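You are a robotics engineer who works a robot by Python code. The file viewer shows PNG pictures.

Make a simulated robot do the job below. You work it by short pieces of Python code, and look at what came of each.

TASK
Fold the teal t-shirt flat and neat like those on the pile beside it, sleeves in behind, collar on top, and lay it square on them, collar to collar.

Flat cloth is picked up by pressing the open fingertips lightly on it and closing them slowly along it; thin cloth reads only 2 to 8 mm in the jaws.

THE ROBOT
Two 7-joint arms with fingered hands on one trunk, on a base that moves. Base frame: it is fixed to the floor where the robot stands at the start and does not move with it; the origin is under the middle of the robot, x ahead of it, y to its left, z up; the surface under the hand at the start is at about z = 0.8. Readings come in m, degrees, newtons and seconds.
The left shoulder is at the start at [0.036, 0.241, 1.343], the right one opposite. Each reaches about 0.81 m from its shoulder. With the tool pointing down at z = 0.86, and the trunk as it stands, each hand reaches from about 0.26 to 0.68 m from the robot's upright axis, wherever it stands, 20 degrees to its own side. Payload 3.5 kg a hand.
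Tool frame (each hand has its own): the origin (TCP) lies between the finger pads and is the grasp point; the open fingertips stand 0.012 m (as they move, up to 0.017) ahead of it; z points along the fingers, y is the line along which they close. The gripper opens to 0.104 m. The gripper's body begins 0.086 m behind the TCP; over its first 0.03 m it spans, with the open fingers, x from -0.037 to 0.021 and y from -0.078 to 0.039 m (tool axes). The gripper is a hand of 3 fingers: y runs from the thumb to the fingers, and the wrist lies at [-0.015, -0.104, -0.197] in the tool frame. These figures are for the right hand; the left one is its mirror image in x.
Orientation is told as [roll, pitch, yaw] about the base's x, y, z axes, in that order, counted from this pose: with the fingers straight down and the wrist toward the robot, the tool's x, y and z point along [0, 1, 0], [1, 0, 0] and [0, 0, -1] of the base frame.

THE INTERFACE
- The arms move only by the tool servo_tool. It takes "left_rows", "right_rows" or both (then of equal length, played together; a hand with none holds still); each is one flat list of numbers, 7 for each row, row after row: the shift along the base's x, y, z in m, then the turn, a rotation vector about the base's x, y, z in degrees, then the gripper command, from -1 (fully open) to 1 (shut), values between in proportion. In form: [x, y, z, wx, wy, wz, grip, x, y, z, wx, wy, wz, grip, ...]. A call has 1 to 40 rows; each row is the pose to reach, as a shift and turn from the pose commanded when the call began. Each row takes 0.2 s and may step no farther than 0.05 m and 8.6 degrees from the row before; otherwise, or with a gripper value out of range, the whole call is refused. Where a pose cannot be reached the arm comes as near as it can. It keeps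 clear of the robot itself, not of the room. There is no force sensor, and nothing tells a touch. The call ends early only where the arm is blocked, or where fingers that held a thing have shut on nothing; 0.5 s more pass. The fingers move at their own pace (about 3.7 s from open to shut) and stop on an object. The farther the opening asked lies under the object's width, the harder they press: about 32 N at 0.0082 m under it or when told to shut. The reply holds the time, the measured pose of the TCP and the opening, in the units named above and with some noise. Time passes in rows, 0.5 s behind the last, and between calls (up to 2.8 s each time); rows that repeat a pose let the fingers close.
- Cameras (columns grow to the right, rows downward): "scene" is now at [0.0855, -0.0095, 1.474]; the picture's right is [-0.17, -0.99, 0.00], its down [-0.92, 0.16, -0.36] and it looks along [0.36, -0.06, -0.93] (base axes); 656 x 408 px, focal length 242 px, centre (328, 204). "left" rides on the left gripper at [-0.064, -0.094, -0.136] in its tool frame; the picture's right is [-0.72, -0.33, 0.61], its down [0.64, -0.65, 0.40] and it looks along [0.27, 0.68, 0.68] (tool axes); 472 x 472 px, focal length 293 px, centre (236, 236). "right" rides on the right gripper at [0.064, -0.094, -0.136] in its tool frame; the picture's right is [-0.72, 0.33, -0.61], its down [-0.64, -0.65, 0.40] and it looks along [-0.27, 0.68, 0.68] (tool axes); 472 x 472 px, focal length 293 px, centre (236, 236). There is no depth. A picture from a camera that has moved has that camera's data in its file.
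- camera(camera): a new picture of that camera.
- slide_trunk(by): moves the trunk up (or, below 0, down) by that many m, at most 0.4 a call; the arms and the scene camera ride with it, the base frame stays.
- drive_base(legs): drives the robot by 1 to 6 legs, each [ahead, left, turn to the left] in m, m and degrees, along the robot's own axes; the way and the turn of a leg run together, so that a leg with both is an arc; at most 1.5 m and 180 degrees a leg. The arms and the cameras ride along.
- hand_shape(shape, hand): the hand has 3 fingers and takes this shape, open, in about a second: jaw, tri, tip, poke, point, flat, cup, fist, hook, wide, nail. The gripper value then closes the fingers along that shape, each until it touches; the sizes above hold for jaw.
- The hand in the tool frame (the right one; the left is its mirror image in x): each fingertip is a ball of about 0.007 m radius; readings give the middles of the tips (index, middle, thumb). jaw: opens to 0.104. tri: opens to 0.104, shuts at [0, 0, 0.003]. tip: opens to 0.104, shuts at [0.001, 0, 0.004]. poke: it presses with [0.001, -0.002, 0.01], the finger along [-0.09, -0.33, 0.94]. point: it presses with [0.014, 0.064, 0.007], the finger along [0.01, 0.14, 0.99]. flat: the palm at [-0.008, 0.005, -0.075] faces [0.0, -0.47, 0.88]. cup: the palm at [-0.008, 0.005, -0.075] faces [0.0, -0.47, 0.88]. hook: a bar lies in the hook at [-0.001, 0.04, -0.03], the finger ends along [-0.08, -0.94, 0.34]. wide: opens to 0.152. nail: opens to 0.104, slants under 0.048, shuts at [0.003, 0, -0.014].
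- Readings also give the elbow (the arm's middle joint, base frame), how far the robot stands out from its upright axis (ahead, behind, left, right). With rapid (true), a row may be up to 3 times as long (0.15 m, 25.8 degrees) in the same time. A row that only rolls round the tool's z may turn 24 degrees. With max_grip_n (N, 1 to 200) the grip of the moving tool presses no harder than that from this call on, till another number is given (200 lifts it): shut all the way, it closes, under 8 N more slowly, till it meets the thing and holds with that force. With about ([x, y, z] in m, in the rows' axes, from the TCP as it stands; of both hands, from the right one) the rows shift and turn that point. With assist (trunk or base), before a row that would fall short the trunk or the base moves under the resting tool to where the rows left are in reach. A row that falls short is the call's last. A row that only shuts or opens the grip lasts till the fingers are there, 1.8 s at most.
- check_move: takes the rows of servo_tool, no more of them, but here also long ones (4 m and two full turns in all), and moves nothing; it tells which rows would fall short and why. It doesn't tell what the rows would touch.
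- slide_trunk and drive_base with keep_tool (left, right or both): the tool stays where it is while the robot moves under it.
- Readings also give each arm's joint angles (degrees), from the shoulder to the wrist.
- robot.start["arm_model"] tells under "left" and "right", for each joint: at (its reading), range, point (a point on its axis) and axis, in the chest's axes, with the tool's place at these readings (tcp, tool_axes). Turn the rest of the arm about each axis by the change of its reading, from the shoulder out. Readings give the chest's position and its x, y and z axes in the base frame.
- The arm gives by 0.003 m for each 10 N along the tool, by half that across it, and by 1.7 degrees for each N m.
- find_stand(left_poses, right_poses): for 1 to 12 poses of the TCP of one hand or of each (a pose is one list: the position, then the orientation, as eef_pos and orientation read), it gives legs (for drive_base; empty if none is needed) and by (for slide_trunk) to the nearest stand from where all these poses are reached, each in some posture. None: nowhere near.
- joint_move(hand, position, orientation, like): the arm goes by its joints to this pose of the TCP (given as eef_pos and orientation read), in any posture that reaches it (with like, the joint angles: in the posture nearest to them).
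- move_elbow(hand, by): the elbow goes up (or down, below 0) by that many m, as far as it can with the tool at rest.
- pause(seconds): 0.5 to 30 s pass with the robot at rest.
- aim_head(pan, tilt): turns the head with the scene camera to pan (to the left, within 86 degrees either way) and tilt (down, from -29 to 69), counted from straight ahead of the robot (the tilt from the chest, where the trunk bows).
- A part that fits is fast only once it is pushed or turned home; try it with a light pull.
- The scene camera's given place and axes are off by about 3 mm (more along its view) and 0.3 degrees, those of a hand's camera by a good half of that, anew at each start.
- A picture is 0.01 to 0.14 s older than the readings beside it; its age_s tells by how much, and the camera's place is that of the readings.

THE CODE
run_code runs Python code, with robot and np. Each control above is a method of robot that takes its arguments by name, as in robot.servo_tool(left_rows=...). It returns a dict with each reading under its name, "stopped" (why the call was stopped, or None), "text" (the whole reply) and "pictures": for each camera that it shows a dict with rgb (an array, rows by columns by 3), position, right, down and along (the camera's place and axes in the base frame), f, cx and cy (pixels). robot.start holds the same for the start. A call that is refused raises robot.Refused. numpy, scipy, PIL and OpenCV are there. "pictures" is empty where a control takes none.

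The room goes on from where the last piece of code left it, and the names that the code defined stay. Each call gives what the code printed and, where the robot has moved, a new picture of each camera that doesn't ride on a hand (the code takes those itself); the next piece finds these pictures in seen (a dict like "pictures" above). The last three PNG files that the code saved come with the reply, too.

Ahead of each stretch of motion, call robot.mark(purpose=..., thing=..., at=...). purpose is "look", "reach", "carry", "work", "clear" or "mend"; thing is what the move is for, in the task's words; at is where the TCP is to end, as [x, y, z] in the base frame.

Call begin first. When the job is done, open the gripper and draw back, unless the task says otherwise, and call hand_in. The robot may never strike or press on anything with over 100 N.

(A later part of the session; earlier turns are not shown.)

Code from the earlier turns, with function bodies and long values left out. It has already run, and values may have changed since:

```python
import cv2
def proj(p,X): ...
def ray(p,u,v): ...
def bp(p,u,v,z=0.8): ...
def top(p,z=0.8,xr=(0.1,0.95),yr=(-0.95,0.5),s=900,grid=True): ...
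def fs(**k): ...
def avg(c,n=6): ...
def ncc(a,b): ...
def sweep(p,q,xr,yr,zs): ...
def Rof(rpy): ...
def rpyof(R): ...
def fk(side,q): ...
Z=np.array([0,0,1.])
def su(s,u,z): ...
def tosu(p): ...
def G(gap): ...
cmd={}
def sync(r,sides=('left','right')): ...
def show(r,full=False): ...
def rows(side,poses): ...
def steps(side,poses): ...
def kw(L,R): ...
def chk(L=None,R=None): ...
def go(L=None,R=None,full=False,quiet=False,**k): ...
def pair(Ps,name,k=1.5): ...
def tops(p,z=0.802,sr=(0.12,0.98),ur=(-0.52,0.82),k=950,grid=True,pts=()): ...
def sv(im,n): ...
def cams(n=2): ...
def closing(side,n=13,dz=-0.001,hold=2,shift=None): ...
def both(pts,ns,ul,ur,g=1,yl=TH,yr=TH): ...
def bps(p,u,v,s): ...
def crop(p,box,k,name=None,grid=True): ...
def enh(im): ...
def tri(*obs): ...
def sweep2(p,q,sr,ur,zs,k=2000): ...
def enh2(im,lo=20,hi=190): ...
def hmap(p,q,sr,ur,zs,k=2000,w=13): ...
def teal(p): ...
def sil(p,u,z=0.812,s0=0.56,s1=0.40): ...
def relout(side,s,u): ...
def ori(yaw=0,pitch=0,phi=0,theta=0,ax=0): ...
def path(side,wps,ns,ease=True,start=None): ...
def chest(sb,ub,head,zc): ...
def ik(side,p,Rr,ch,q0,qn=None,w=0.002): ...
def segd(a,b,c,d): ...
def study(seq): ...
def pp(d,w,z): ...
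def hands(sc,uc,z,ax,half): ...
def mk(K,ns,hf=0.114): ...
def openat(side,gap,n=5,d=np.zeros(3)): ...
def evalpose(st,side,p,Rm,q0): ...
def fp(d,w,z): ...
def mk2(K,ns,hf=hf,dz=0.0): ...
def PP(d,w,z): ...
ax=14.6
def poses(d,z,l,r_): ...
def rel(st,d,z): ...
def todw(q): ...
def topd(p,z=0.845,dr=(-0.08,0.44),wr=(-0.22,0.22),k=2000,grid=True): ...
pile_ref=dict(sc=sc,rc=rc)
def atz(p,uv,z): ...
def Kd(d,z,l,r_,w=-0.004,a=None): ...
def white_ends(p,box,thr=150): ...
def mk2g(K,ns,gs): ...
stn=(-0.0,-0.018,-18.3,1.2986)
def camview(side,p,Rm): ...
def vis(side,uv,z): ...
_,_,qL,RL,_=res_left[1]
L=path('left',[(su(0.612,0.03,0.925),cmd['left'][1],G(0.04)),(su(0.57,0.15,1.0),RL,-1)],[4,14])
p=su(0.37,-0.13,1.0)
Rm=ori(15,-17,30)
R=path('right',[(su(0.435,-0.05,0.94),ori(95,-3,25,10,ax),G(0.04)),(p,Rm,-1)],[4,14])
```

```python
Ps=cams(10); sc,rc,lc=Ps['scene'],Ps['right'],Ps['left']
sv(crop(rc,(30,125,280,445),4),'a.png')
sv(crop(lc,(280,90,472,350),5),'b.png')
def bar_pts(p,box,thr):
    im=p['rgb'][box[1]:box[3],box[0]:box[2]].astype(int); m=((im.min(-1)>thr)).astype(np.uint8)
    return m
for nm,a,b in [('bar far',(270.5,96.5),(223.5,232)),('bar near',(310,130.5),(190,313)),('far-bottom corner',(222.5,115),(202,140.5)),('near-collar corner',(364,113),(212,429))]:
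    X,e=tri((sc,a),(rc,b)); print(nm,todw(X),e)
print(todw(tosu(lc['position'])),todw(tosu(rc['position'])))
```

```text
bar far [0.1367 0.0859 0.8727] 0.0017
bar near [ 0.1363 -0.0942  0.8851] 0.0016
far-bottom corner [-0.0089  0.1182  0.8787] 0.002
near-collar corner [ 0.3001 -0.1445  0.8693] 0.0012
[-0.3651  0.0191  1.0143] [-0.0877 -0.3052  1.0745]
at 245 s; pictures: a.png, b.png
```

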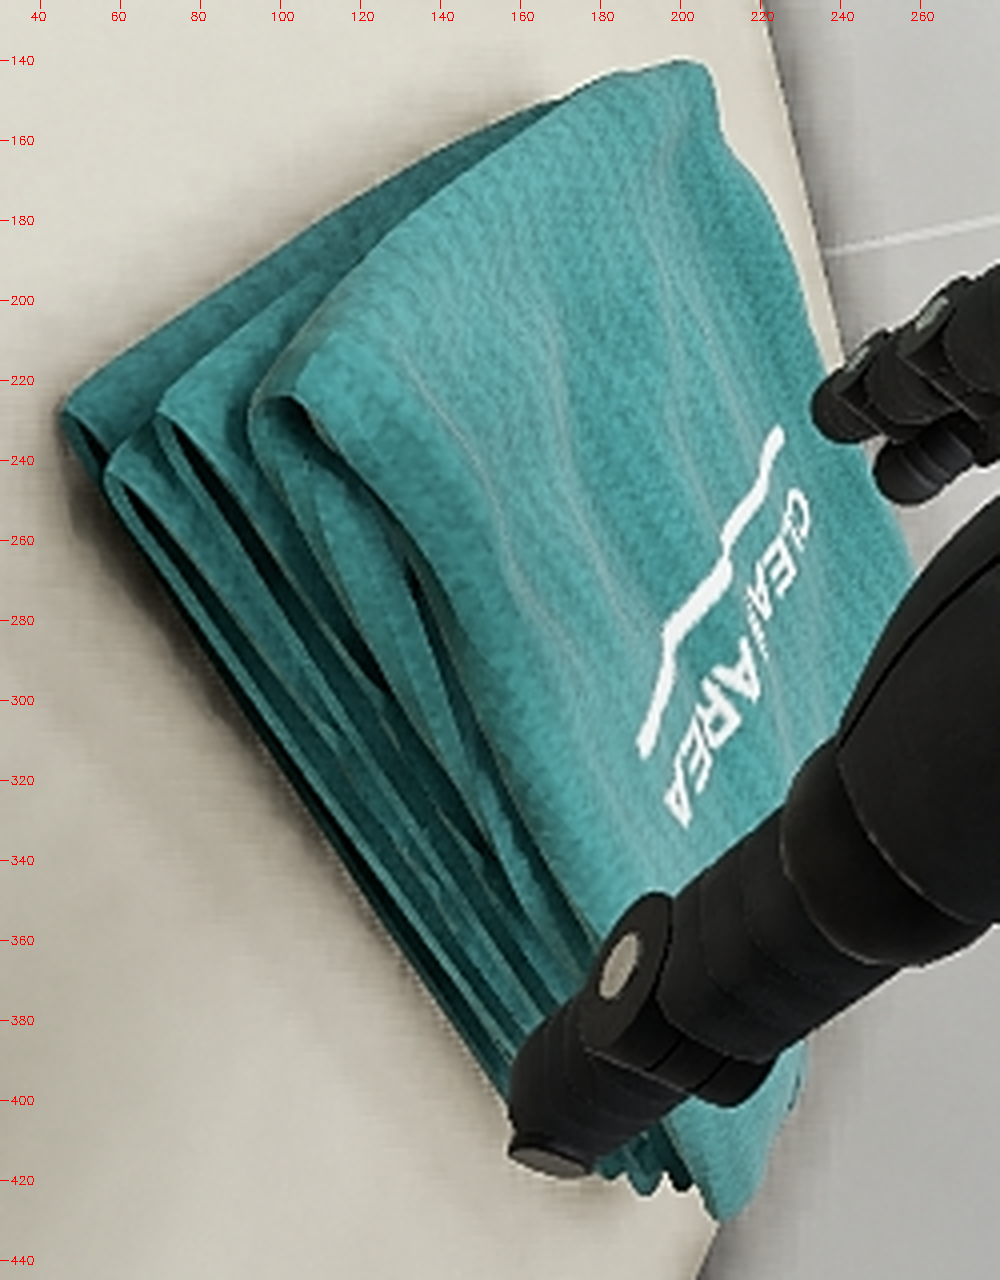

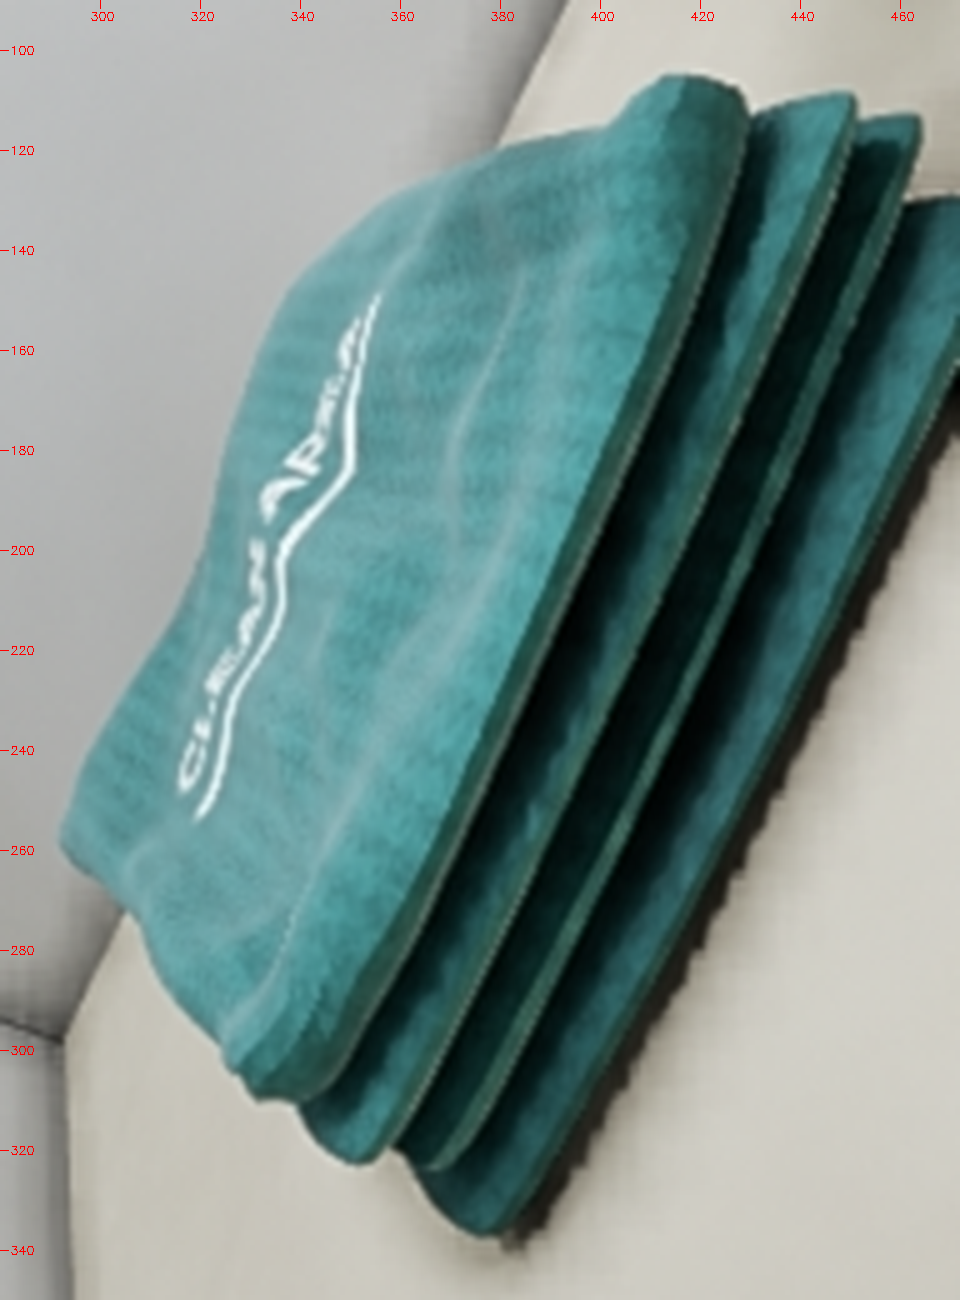

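```python
def bg(p):
    im=p['rgb'].astype(int); r_,g_,b_=im[...,0],im[...,1],im[...,2]
    m=((np.abs(g_-r_)<14)&(im.min(-1)>115)).astype(np.uint8)
    n,lab,stt,_=cv2.connectedComponentsWithStats(m)
    return np.isin(lab,[i for i in range(1,n) if stt[i,4]>1500])
M={k:bg(p) for k,p in Ps.items()}
M['scene'][120:175,255:292]=False
ds=np.arange(-0.02,0.345,0.02); ws=np.arange(0.15,-0.165,-0.02); zs=np.arange(0.85,0.95,0.001)
print('      '+' '.join(f'{d:4.2f}'[-4:] for d in ds))
for w in ws:
    row=[]
    for d in ds:
        X=np.array([pp(d,w,z) for z in zs]); out=np.zeros(len(zs),bool)
        for k,p in Ps.items():
            uv,zz=proj(p,X); x=np.clip(uv[:,0].astype(int),0,M[k].shape[1]-1); y=np.clip(uv[:,1].astype(int),0,M[k].shape[0]-1)
            out|=M[k][y,x]
        i=np.argmax(out) if out.any() else len(zs)-1
        row.append(f'{(zs[i]-0.848)*1000:4.0f}')
    print(f'{w:5.2f}',' '.join(row))
sv(enh2(crop(sc,(215,50,375,160),8),60,200),'a.png')
sv(enh2(crop(lc,(285,100,440,320),6),60,200),'b.png')
```

```text
0.02 0.00 0.02 0.04 0.06 0.08 0.10 0.12 0.14 0.16 0.18 0.20 0.22 0.24 0.26 0.28 0.30 0.32 0.34
 0.15    2    2    2    2    2    6    6   10   11   13   15   14   12    9   17   16   20   13    2
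 0.13    2   16   25   29   35   33   31   30   32   34   36   39   41   47   50   46   35   21    2
 0.11    2   42   39   48   49   49   48   47   52   54   59   61   60   57   52   50   43   22    2
 0.09    2   51   50   57   59   57   57   68   72   72   68   64   61   58   53   50   45   27    2
 0.07    2   58   61   67   66   65   64   78   74   70   66   63   58   53   50   46   41   25   10
 0.05    3   67   73   74   75   73   79   76   71   67   62   59   55   51   46   43   38   33    2
 0.03   78   76   82   83   82   79   75   70   66   62   58   54   49   44   41   37   33   17    2
 0.01   87   86   88   84   80   76   71   67   63   60   56   52   48   44   40   35   31    7    2
-0.01   95   94   90   86   82   77   73   68   65   61   57   52   48   43   39   36   32    9    2
-0.03  101   97   93   89   85   81   77   73   68   65   61   56   51   47   42   38   35    8    2
-0.05  101   96   94   90   86   82   77   74   71   66   63   58   53   51   46   43   35   14    2
-0.07   92   91   89   87   84   81   77   74   70   67   63   59   55   52   47   42   38   17    3
-0.09   75   77   77   77   76   74   72   70   68   66   62   59   55   52   47   43   36   26    2
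-0.11   47   50   57   58   60   62   62   60   59   58   55   53   51   50   46   43   34   21    2
-0.13    2    9   32   28   34   40   42   43   45   45   45   42   42   40   38   36   31    6    2
-0.15    2    2    2    2   15   13   11   18   23   23   27   28   28   27   27    2    2    2    2
at 245 s; pictures: a.png, b.png
```

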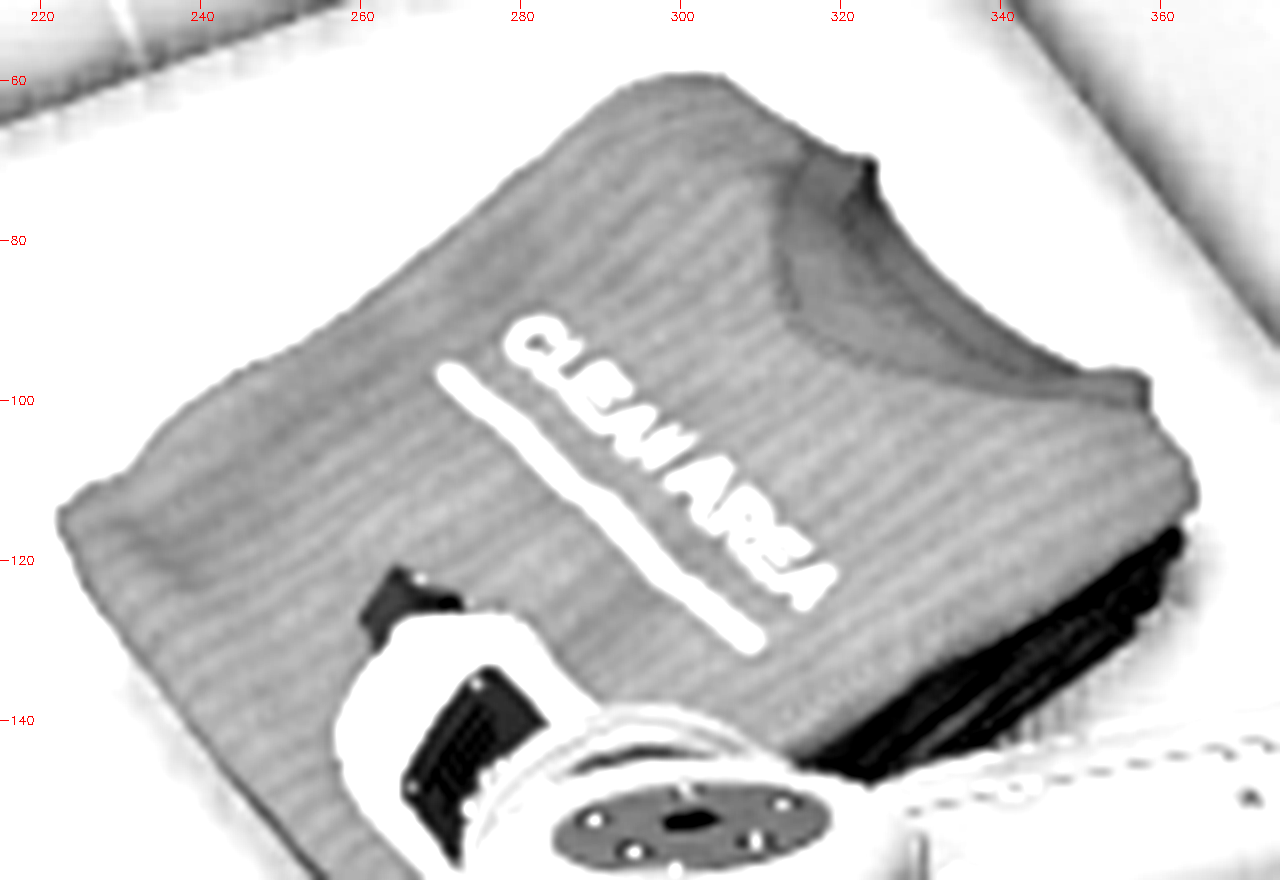

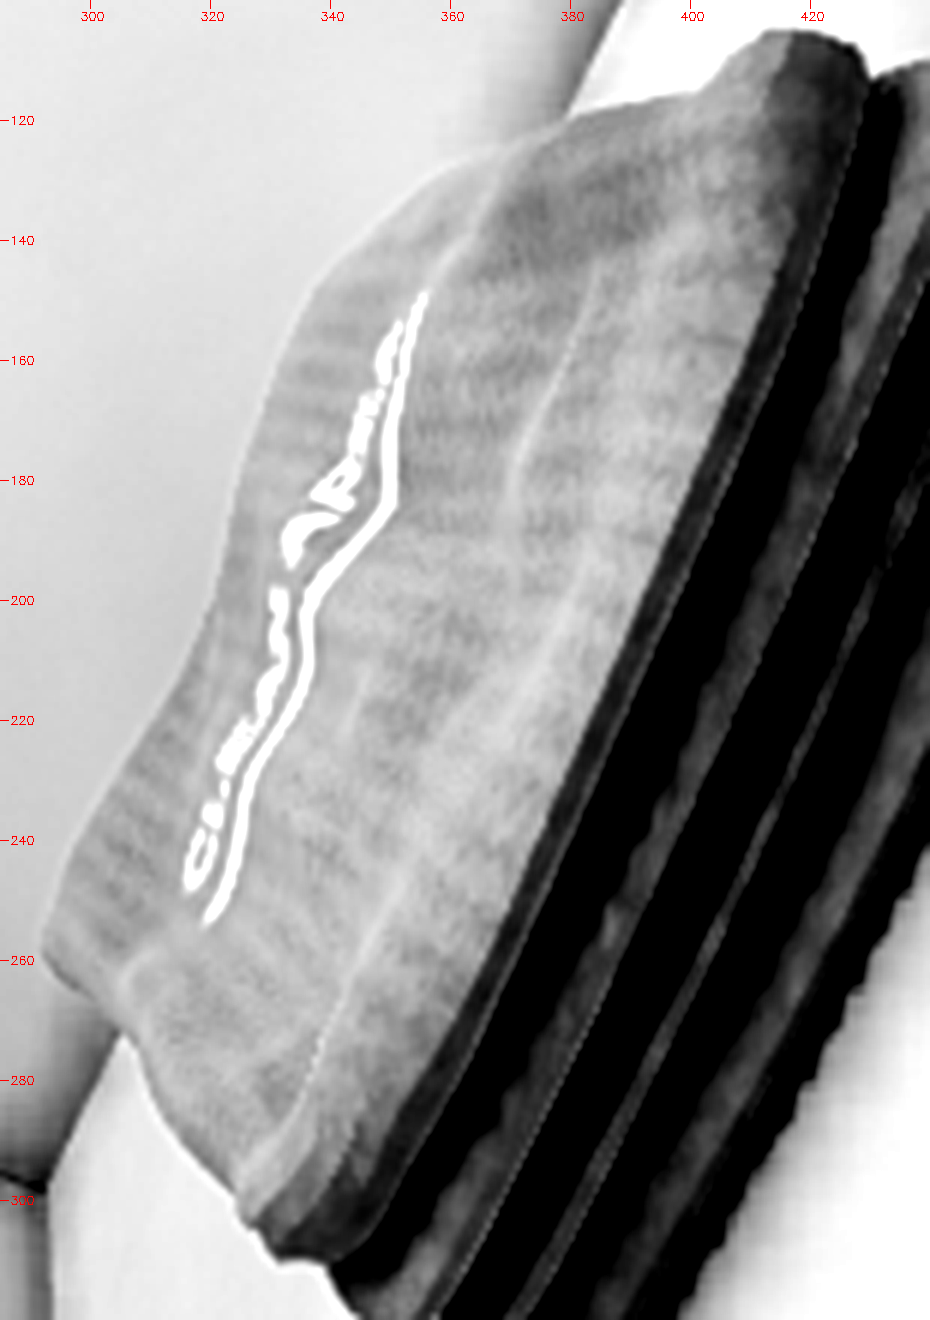

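```python
robot.mark(purpose='clear',thing='teal t-shirt',at=[float(x) for x in cmd['right'][0]+Z*0.08])
r=robot.slide_trunk(by=0.08); sync(r); show(r,True)
Pf=cams(5); pair(Pf,'a.png')
sv(np.hstack([topd(pile_ref['sc'],0.848,k=1500),topd(Pf['scene'],0.878,k=1500)]),'c.png')
```

```text
t 246.7 stopped None
left [ 0.5934 -0.2219  1.0793] su [0.5704 0.15   1.0793] [33.8, -32.5, -97.4] gap 0.097 err [0. 0. 0.] elbow su [0.276 0.432 1.288] q [39.4, 70.3, -61.5, 79.2, -9.1, 47.8, 40.9]
   tips [[-0.0058, 0.0574, 0.0033], [0.0111, 0.0586, 0.0045], [-0.0005, -0.0587, 0.001]]
right [ 0.4198 -0.5192  1.0792] su [ 0.37   -0.13    1.0792] [-29.2, -7.3, 26.6] gap 0.1018 err [0. 0. 0.] elbow su [ 0.095 -0.314  1.118] q [30.0, 6.5, -65.7, 120.0, -15.1, -96.5, 16.3]
   tips [[0.0055, 0.0591, 0.0031], [-0.0109, 0.0594, 0.0037], [-0.0006, -0.0587, 0.0018]]
chest [0.0518, -0.4458, 1.3793] [0.0302, -0.007, 0.9995] base [0.0409, -0.4436, -13.0] trunk [-0.473, 0.281] out [0.52, 0.24, 0.58, 0.32]
at 252 s; pictures: scene, a.png, c.png
```

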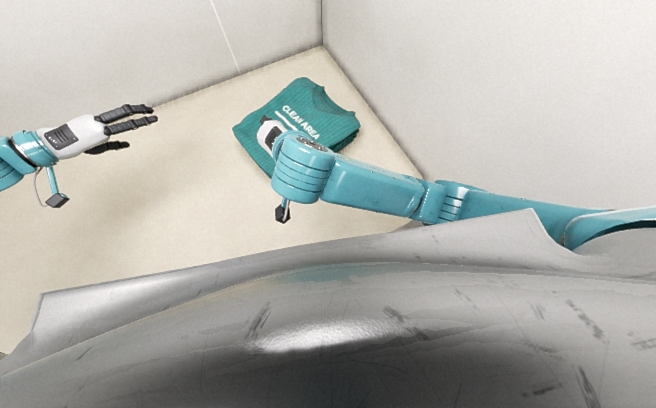

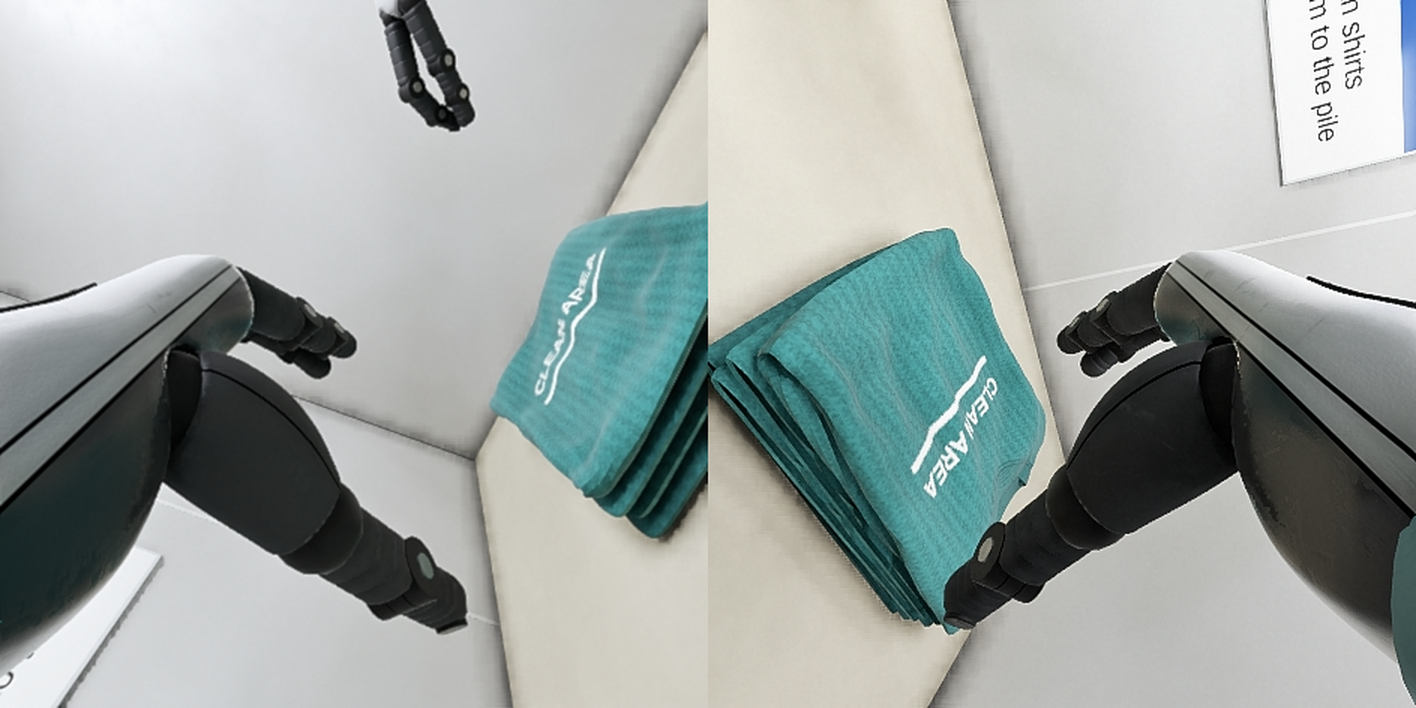

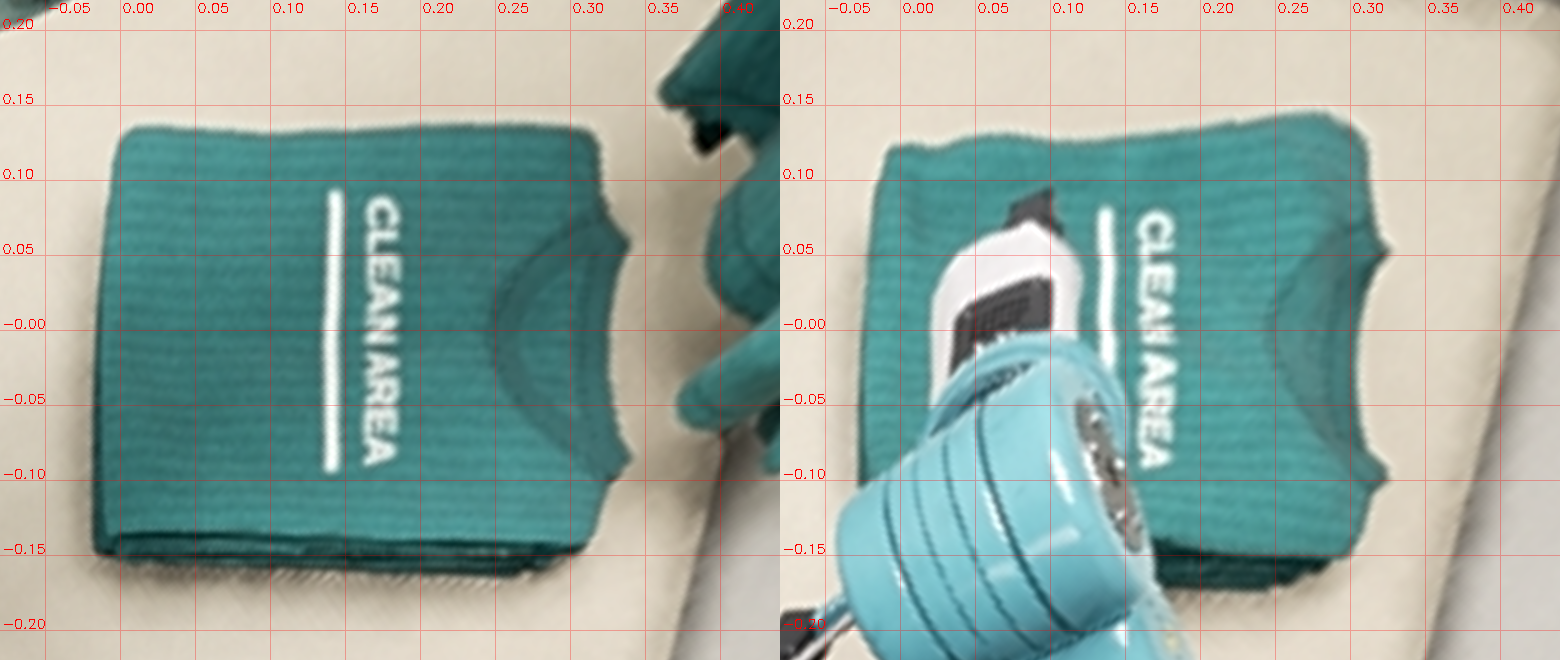

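Request:
hand_in()

```text
Handed in.
```

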